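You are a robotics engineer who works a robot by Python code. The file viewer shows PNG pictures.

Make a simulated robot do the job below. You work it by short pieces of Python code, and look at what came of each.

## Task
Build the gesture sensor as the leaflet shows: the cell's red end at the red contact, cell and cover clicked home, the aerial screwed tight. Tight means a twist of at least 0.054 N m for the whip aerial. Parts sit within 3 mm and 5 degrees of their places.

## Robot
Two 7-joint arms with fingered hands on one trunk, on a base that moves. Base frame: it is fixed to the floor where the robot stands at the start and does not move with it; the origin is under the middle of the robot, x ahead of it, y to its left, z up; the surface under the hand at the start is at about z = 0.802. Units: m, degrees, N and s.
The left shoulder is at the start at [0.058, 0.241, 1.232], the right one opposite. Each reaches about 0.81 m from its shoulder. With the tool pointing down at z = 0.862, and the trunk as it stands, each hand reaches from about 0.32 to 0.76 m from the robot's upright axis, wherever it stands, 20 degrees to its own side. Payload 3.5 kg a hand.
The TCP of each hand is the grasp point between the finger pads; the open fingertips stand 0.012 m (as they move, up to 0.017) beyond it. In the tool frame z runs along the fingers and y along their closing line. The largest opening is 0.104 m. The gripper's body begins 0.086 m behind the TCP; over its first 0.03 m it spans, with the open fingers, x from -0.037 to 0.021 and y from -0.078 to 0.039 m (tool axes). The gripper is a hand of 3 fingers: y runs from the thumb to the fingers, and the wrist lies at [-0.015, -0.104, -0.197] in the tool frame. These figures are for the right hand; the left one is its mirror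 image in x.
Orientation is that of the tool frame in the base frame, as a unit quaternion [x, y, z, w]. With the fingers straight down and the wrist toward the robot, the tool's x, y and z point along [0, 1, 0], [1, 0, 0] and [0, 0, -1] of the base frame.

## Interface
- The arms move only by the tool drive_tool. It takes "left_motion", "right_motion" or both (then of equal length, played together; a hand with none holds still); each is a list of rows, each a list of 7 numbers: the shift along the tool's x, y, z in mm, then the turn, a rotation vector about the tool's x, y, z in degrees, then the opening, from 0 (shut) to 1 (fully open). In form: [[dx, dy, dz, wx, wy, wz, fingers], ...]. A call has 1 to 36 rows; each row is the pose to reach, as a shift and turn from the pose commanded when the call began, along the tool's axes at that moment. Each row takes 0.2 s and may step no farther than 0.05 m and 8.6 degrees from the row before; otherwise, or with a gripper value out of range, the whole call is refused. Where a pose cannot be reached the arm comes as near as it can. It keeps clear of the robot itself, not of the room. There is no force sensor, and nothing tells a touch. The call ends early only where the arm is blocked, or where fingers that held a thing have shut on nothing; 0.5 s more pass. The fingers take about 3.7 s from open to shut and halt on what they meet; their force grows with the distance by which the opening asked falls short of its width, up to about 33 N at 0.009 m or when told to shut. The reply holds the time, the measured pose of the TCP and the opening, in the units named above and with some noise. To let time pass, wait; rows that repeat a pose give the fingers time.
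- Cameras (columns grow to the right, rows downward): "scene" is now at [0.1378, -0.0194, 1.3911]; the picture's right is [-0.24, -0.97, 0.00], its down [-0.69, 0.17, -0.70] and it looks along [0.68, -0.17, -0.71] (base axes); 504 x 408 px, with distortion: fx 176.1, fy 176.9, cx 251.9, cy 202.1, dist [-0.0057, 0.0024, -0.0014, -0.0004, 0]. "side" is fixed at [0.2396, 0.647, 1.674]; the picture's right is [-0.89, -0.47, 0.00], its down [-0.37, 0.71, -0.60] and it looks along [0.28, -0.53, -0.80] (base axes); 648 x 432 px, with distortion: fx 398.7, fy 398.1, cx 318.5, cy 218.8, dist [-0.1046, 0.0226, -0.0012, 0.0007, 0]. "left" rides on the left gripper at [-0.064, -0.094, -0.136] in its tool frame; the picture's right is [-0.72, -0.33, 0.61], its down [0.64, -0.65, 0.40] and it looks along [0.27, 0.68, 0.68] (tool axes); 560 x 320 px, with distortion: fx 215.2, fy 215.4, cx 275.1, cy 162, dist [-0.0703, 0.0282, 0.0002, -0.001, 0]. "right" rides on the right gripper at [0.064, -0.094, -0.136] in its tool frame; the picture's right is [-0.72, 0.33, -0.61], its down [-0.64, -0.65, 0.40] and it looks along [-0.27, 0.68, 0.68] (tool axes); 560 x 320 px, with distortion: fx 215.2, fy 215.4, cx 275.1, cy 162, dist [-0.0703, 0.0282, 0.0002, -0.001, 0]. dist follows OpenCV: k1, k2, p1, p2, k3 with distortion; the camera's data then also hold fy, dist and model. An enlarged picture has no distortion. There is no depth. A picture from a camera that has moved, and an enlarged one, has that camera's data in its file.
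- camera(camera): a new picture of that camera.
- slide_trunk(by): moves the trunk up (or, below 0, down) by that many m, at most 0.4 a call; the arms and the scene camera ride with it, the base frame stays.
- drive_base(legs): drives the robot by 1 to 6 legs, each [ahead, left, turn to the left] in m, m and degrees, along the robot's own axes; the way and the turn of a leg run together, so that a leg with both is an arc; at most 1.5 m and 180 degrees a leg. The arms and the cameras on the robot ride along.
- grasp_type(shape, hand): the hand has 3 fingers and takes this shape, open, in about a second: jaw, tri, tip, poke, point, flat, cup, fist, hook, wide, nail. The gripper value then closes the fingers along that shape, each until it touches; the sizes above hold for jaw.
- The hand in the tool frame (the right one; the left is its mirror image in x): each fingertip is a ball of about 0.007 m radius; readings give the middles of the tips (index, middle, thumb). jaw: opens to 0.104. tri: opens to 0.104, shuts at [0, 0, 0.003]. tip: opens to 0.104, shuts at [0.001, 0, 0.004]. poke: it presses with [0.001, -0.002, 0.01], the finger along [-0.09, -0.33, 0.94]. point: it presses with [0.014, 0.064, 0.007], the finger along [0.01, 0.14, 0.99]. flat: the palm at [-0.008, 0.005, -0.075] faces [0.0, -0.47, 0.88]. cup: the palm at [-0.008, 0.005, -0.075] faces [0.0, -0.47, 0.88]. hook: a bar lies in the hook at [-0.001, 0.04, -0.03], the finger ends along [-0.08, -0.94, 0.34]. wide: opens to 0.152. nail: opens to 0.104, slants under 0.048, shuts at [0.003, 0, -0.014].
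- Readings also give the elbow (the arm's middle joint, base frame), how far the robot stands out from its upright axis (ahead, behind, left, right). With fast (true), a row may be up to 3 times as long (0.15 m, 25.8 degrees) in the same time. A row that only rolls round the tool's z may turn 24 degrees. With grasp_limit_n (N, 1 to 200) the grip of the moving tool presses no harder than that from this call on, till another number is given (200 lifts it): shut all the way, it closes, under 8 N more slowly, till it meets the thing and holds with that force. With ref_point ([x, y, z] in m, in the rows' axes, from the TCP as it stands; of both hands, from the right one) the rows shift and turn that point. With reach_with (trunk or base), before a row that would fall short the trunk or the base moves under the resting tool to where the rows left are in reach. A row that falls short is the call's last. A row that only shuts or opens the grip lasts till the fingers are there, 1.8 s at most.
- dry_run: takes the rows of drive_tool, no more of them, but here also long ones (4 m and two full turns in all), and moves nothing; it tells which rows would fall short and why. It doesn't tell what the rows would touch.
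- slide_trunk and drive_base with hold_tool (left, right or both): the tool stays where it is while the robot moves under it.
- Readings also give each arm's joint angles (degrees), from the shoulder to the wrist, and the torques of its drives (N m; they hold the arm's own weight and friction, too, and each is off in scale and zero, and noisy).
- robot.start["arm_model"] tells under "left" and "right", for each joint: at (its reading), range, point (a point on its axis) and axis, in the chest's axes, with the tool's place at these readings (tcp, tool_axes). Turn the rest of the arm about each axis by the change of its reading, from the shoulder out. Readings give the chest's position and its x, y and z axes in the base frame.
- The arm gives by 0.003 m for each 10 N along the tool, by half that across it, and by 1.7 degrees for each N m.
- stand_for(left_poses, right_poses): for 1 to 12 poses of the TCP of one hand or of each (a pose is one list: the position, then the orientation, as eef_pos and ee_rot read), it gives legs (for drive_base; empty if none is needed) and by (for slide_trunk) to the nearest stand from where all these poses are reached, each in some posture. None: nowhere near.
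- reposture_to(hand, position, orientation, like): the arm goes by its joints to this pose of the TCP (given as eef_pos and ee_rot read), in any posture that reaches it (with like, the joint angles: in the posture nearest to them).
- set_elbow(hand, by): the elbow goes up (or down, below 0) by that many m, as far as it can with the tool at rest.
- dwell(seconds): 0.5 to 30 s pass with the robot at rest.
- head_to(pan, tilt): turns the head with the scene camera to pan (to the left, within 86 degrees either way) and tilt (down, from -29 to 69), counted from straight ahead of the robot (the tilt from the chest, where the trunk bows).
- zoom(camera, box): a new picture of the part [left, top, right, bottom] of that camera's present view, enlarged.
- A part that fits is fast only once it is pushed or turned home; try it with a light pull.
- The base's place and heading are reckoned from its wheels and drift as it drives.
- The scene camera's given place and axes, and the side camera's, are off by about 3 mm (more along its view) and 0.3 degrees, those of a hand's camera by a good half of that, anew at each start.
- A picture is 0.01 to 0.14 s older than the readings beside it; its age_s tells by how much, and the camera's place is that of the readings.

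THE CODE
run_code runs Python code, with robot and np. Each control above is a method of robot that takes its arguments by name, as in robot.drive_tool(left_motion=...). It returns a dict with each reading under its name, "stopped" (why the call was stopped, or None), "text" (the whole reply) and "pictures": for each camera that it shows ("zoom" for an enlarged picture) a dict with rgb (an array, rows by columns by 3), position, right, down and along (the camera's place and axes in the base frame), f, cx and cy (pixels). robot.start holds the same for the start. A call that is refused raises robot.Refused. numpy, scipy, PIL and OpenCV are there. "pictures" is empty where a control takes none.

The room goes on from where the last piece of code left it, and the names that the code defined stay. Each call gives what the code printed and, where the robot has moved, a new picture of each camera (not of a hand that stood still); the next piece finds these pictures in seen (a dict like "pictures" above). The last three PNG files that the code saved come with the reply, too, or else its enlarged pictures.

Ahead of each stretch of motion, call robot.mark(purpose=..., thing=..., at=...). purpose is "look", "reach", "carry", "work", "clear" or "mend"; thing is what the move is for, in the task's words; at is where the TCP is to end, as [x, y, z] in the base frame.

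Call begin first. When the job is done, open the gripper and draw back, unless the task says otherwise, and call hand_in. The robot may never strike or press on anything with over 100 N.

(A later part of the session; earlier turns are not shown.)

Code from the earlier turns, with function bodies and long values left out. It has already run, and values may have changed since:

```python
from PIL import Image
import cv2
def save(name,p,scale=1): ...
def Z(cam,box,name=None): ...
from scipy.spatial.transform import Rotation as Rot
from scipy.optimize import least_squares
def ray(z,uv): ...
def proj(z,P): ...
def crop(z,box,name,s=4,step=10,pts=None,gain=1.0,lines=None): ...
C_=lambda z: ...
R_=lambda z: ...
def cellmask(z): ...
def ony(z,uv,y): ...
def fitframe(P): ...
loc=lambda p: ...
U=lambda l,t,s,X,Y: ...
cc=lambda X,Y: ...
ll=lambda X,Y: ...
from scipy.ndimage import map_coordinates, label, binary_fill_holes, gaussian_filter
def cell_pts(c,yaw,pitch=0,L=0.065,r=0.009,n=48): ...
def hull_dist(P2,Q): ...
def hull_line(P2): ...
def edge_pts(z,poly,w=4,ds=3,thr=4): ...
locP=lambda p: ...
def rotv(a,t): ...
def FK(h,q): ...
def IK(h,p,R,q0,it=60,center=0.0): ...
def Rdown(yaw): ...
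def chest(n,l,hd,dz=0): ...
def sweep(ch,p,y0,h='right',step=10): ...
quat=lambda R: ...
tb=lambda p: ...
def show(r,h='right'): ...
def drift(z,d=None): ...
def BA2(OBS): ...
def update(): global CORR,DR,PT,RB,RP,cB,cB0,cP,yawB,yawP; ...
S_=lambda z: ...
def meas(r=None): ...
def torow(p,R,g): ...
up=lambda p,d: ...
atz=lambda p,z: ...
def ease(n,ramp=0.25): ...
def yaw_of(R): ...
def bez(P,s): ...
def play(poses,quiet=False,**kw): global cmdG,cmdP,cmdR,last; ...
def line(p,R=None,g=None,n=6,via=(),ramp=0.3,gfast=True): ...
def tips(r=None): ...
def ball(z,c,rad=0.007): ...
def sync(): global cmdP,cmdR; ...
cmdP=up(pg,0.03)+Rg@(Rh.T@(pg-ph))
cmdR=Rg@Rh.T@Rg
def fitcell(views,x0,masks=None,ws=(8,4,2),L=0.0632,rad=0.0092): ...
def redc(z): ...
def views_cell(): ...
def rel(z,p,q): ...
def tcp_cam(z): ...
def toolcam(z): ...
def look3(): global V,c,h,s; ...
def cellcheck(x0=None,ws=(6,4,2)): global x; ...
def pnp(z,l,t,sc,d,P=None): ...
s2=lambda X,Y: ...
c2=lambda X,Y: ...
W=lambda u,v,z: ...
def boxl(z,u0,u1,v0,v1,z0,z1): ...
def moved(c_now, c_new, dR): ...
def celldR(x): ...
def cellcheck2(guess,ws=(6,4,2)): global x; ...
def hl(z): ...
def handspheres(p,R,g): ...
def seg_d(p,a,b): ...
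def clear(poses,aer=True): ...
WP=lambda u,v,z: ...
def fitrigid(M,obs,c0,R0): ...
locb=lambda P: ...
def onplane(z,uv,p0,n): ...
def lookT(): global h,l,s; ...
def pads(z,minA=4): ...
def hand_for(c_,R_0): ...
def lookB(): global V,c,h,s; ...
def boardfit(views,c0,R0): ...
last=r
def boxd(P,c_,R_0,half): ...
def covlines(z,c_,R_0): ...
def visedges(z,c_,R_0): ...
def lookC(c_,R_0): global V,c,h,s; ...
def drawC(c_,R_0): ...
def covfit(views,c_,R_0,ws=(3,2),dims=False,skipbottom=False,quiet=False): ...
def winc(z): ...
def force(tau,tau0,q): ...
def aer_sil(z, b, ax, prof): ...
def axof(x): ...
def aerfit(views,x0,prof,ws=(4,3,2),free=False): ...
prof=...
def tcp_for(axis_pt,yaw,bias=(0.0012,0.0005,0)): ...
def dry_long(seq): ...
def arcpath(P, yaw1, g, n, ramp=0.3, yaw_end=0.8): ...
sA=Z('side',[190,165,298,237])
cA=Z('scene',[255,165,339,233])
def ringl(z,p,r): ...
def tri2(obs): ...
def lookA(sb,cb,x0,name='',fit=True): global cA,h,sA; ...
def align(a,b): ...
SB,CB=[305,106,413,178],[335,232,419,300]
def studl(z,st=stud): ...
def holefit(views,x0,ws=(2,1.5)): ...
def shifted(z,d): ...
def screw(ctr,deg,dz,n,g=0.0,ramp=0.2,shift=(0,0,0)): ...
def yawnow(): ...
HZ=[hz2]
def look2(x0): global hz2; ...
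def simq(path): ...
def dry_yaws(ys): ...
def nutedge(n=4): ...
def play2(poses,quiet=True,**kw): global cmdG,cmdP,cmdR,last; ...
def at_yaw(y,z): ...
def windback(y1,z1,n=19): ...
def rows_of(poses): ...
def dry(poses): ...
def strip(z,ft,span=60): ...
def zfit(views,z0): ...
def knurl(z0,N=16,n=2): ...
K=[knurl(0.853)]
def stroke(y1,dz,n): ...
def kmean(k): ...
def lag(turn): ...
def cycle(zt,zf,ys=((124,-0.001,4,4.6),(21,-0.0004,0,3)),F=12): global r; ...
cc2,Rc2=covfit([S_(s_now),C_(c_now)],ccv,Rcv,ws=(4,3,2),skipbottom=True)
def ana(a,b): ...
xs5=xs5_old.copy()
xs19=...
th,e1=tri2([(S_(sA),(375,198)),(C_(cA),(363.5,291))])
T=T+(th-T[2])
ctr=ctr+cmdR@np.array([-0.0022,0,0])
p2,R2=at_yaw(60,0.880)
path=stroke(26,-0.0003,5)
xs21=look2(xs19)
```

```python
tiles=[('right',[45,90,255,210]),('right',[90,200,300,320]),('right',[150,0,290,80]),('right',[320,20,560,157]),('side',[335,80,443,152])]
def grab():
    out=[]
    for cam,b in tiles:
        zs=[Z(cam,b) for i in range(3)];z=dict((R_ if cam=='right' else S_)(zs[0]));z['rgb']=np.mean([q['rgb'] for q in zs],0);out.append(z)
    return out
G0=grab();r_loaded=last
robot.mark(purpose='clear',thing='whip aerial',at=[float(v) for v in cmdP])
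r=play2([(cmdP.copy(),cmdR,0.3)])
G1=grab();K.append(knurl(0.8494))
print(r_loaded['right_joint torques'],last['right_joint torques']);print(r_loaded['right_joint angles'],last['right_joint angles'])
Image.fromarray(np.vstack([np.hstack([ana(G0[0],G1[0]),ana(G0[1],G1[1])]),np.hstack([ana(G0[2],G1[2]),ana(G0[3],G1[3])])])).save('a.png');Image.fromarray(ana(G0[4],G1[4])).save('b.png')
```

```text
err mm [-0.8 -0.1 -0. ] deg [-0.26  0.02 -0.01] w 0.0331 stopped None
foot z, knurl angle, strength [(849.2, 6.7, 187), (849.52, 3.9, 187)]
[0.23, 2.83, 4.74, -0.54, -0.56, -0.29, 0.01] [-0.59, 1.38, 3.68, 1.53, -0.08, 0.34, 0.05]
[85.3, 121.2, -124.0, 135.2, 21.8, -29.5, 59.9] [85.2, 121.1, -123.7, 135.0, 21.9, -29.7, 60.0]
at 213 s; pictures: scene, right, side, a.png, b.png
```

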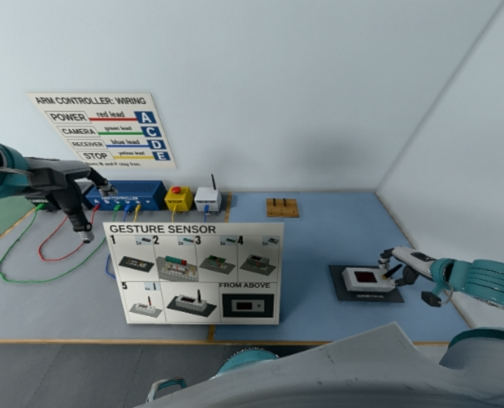

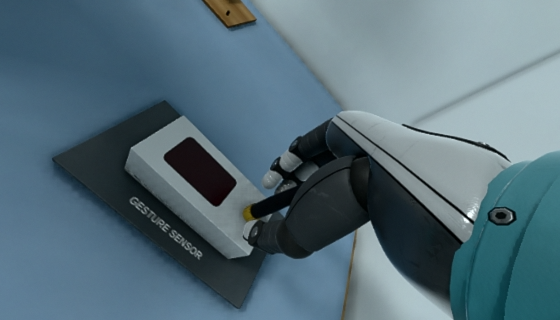

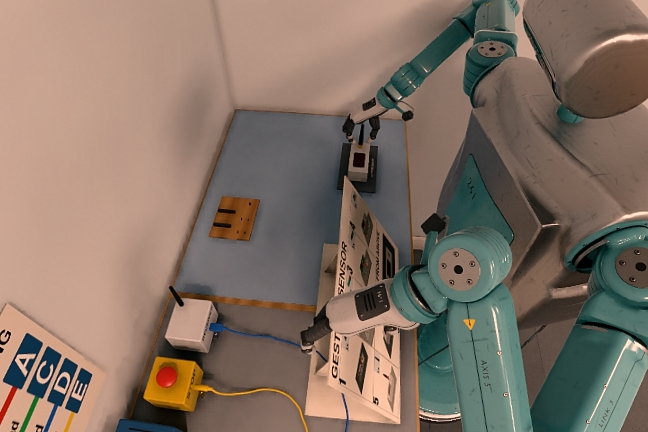

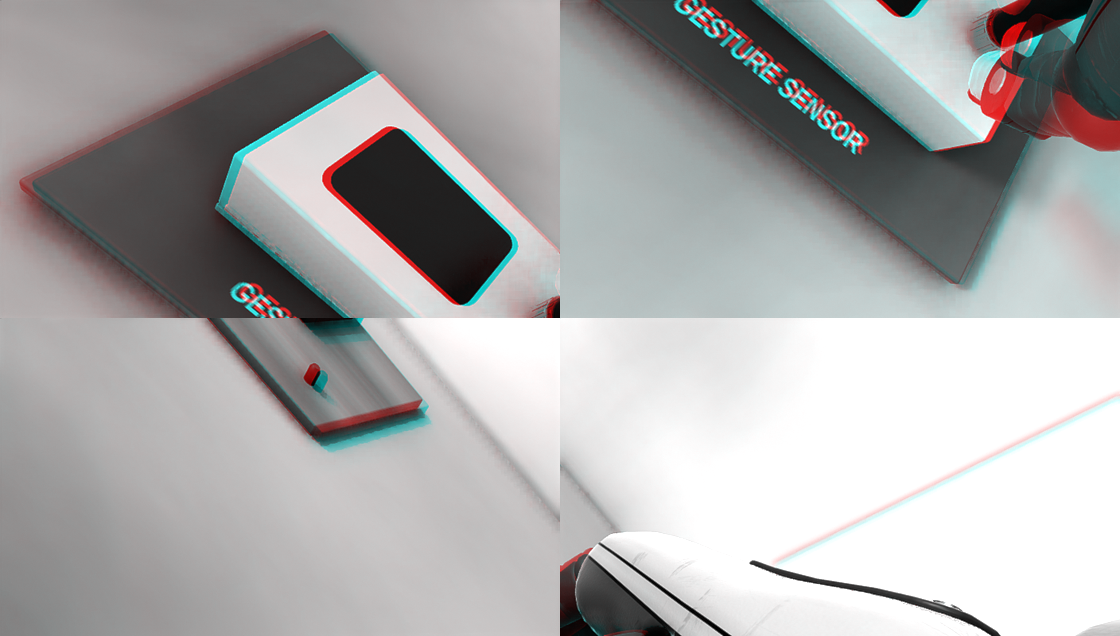

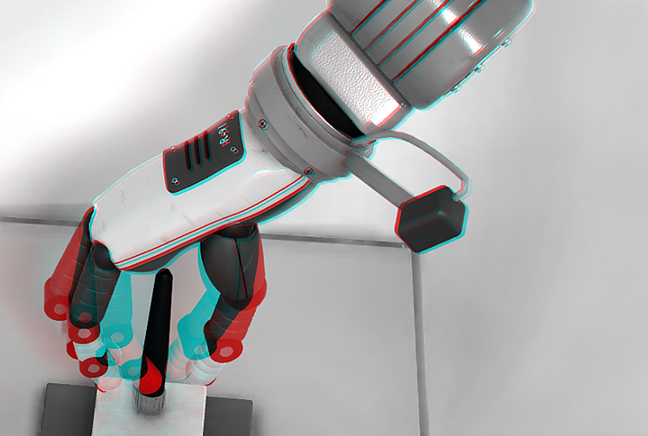

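```python
def gray(z):
    g=z['rgb'].mean(2);g=np.log(g+10);g=g-gaussian_filter(g,15);return np.clip(128+g*120,0,255).astype(np.uint8)
feat=[(0,(32,184),0.807),(0,(329,35),0.807),(0,(243,157),0.8484),(0,(382,75),0.8484),(0,(398,133),0.8484),(0,(334,180),0.8484),(0,(514,243),0.8484),(0,(468,302),0.8484),(0,(250,295),0.807),
(1,(160,35),0.807),(1,(200,70),0.807),(1,(250,105),0.807),(1,(295,135),0.807),(1,(403,283),0.807),(1,(378,150),0.813),(2,(320,62),0.81),(2,(428,88),0.807),(2,(325,125),0.807)]
O=[]
for i,uv,zz in feat:
    p1,st,er=cv2.calcOpticalFlowPyrLK(gray(G0[i]),gray(G1[i]),np.array([[uv]],np.float32),None,winSize=(31,31),maxLevel=2)
    o,dv=ray(G0[i],uv);O.append((i,o+dv*(zz-o[2])/dv[2],p1[0,0]))
def f(x):
    Q=Rot.from_rotvec(x[3:]).as_matrix()
    return np.concatenate([proj(G0[i],np.array([cmdP+Q.T@(P_-cmdP-x[:3])]))[0]-uv for i,P_,uv in O])
s_=least_squares(f,np.zeros(6),x_scale=[.001]*3+[.01]*3,loss='soft_l1',f_scale=0.3)
print('TCP shift mm',(s_.x[:3]*1000).round(2),'turn deg',np.degrees(s_.x[3:]).round(3),'res',s_.fun.round(1))
q=np.array(last['right_joint angles']);pp,RR,pts,axs=FK('right',q);Rch=np.array(last['chest axes']).T
pA=pp+RR@np.array([-0.004,0.0003,0.004])
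J=np.hstack([np.cross(axs,pA-pts)@Rch.T,axs@Rch.T]);w=1/np.array([.4,.4,.25,.25,.08,.08,.04])
dt=np.array(r_loaded['right_joint torques'])-last['right_joint torques']
Wn=np.linalg.lstsq(J*w[:,None],dt*w,rcond=None)[0];print('wrench on aerial',Wn.round(3),'sd',np.sqrt(np.diag(np.linalg.inv((J*w[:,None]).T@(J*w[:,None])))).round(3))
J4=J[:,[0,1,2,5]];print(np.linalg.lstsq(J4*w[:,None],dt*w,rcond=None)[0].round(3),np.sqrt(np.diag(np.linalg.inv((J4*w[:,None]).T@(J4*w[:,None])))).round(3))
```

```text
TCP shift mm [ 1.69 -1.4   0.12] turn deg [-0.132 -0.035 -0.295] res [-0.1 -0.2 -0.2  0.  -0.1  0.1 -0.2  0.2  0.1  0.1  0.1 -0.   0.   0.1  0.1 -0.1  0.  -0.   0.  -0.  -0.   0.   0.  -0.   0.1 -0.   0.  -0.   0.  -0.  -0.
 -0.  -0.   0.   0.2  0. ]
wrench on aerial [ 2.724 -3.947  0.645  0.233 -0.206 -0.074] sd [1.271 1.297 1.697 0.245 0.363 0.168]
[ 3.458 -2.968  0.594 -0.12 ] [0.878 0.567 1.53  0.046]
at 213 s; pictures: none, as the robot has not moved
```

```python
A0=np.r_[xs21[:3]];A1=up(A0,0.087)
pe=cmdP+[0.06,0.04,0.14]
P=[cmdP,up(cmdP,0.05),up(cmdP,0.09),up(cmdP,0.125),pe]
path=arcpath(P,55,1.0,11,ramp=0.4,yaw_end=0.8)
for i,(p,R,g) in enumerate(path):
    ga=min(1,0.3+0.054*i);print(p.round(3),round(yaw_of(R)),(R.T@(A1-p)*1000).round(0),round(min(seg_d(c_,A0,A1)-rad-0.006 for c_,rad in handspheres(p,R,ga)),3))
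clear(path);d=dry(path)
```

```text
[ 0.541 -0.205  0.883] 27 [ -0.  -1. -53.] 0.004
[ 0.541 -0.205  0.895] 31 [ -0.  -1. -41.] 0.01
[ 0.541 -0.205  0.913] 35 [ -0.  -1. -24.] 0.013
[ 0.542 -0.205  0.934] 39 [ 0. -2. -2.] 0.015
[ 0.544 -0.203  0.957] 42 [ 1. -4. 21.] 0.021
[ 0.549 -0.2    0.979] 46 [  2. -10.  43.] 0.033
[ 0.56  -0.193  0.997] 50 [  7. -22.  61.] 0.046
[ 0.575 -0.183  1.009] 54 [ 14. -39.  73.] 0.056
[ 0.589 -0.173  1.015] 55 [ 21. -54.  79.] 0.064
[ 0.598 -0.167  1.018] 55 [ 25. -64.  82.] 0.069
[ 0.601 -0.165  1.019] 55 [ 26. -68.  83.] 0.071
{'aer': np.float64(0.257), 'leaf': np.float64(0.265), 'back': np.float64(0.3), 'right': np.float64(0.108)}
every row is in reach
right fingertips at the last pose, as now bent (base frame): [[0.609, -0.143, 1.015], [0.623, -0.152, 1.015], [0.587, -0.184, 1.016]]
at 213 s; pictures: scene, side
```

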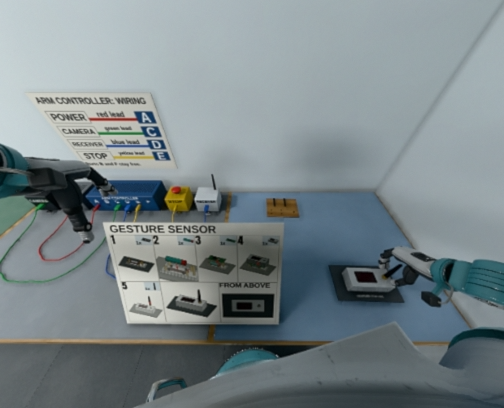

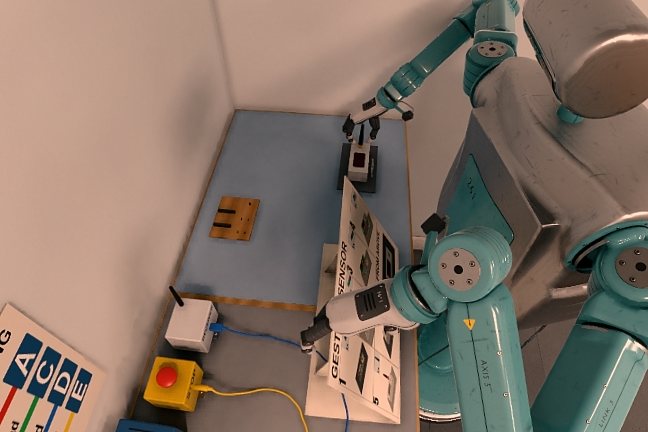

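```python
robot.mark(purpose='clear',thing='gesture sensor',at=[float(v) for v in pe])
r=play2(path);show(last)
sF=Z('side',[300,115,420,195]);cF=Z('scene',[328,240,414,310])
xF,_=aerfit([S_(Z('side',SB)),C_(Z('scene',CB))],xs21,prof);K.append(knurl(0.8494))
ccF,RcF=covfit([S_(Z('side',[305,124,413,196])),C_(Z('scene',[330,242,414,310]))],cc2,Rc2,skipbottom=True)
save('a.png',sF);save('b.png',cF)
now=robot.camera(camera='side')['pictures']['side']
Image.fromarray(np.vstack([robot.start['pictures']['side']['rgb'],now['rgb']]).astype(np.uint8)).resize((972,1296),Image.BICUBIC).save('c.png')
```

```text
err mm [1.4 0.8 0.1] deg [-0.29  0.21 -0.28] w 0.0973 stopped None
stopped None t 215.8
  right_eef_pos [0.6028, -0.1641, 1.0193]
  right_ee_rot [0.303, 0.953, -0.003, -0.001]
  right_width 0.0973
  right_fingertips [[0.0054, 0.0574, 0.003], [-0.0113, 0.0591, 0.0043], [-0.0006, -0.0591, 0.0018]]
  right_joint angles [2.9, 141.5, -51.4, 125.9, 51.4, 20.4, 52.1]
  right_joint torques [5.52, 8.05, 1.64, -2.52, 0.32, 0.31, 0.02]
  chest position [0.1074, 0.0461, 1.2332]
  robot x, y, heading [0.0765, 0.0189, 35.1]
  elbow(table) [ 0.276 -0.415  1.451]
aerial foot [ 0.5404 -0.2051  0.8496] in base [ 52.04   1.07 849.64] tilt u,v [0.01 0.02] prof [12.1  7.2  6.9  4.2 86.8] res 0.26 [(47, 145), (49, 147)]
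foot z, knurl angle, strength [(849.2, 6.7, 187), (849.53, 4.2, 196)]
cover top [ 10.23   0.68 848.63] bottom [ 10.19   0.81 814.68] [ 0.22  0.06 -0.03] res 0.24 dims [ 61.9   27.72 -33.95]
at 225 s; pictures: scene, right, side, a.png, b.png, c.png
```

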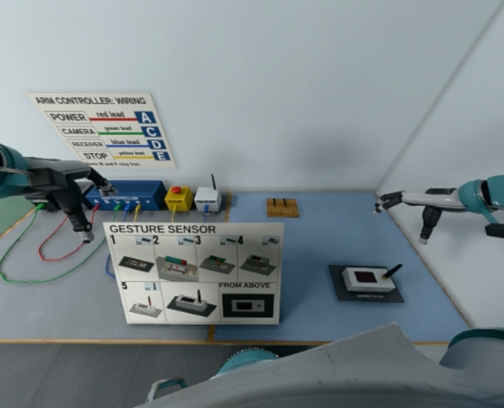

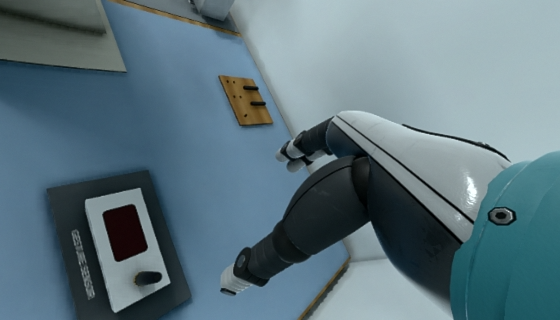

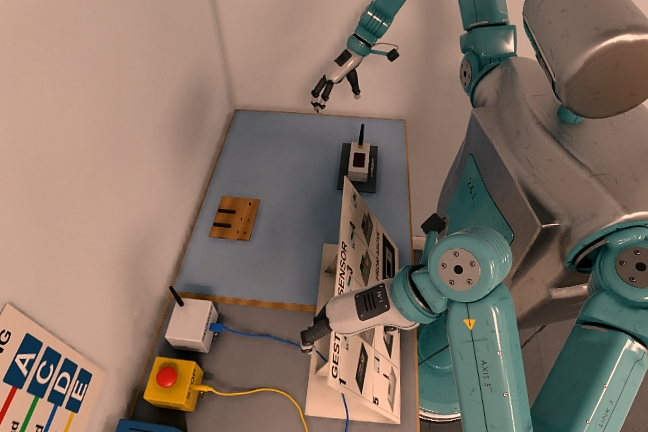

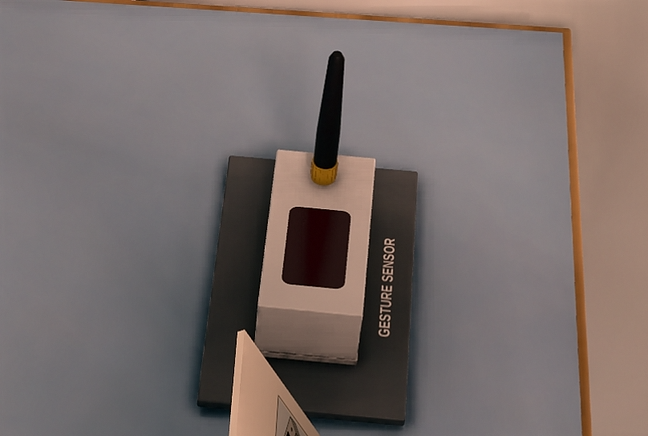

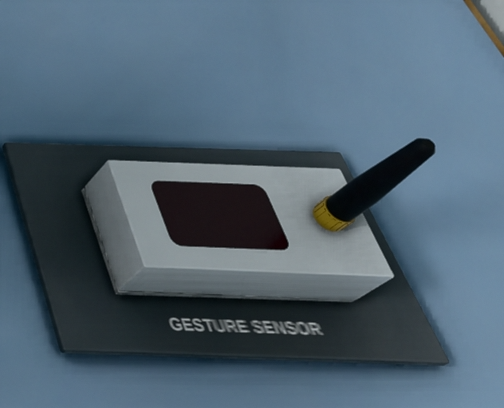

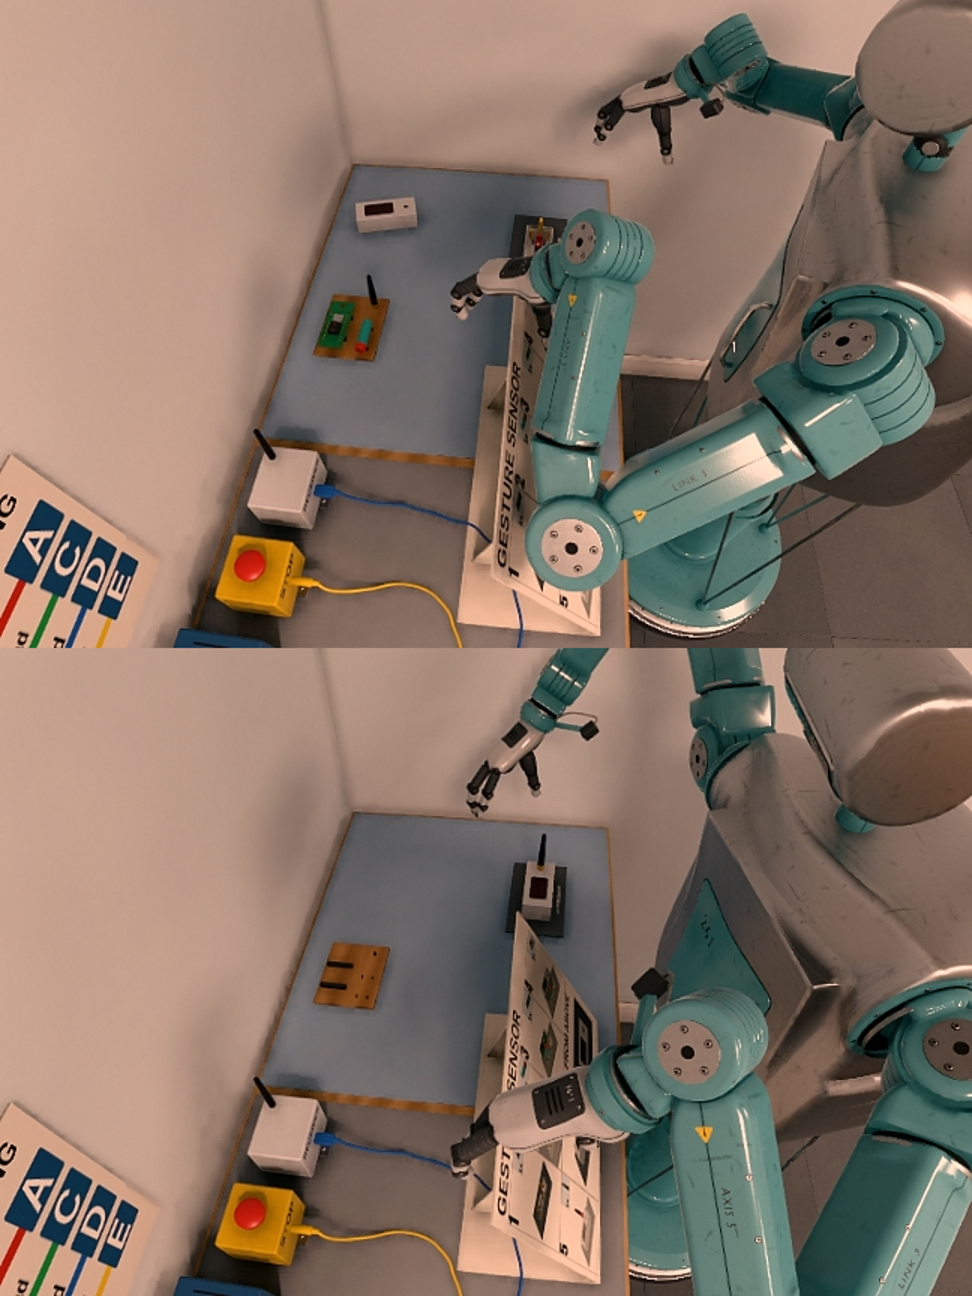

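```python
hF=Z('right',[20,175,260,320]);crop(hF,(40,0,440,318),'a.png',2.6,step=1000,gain=1.3)
print(last['left_width'],last['right_width'],last['left_eef_pos'])
```

```text
0.1037 0.0973 [0.2938, 0.4434, 1.1363]
at 227 s; pictures: a.png
```

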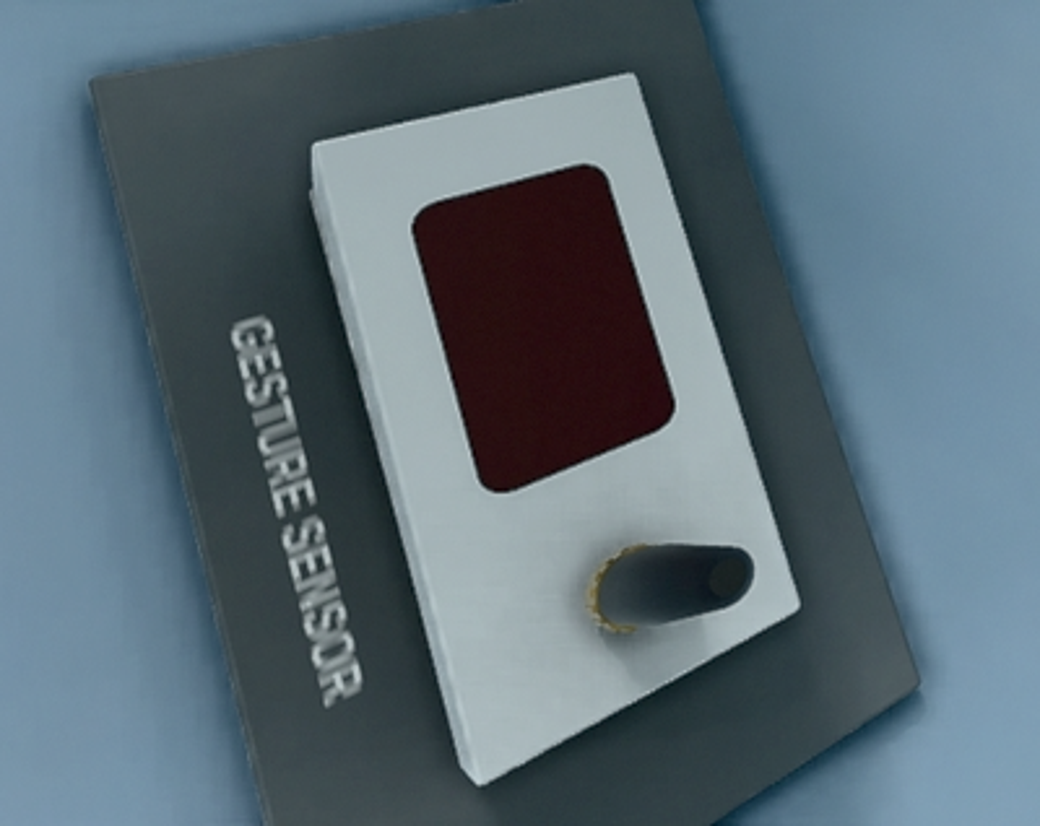

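Request:
hand_in()

```text
Handed in.
```

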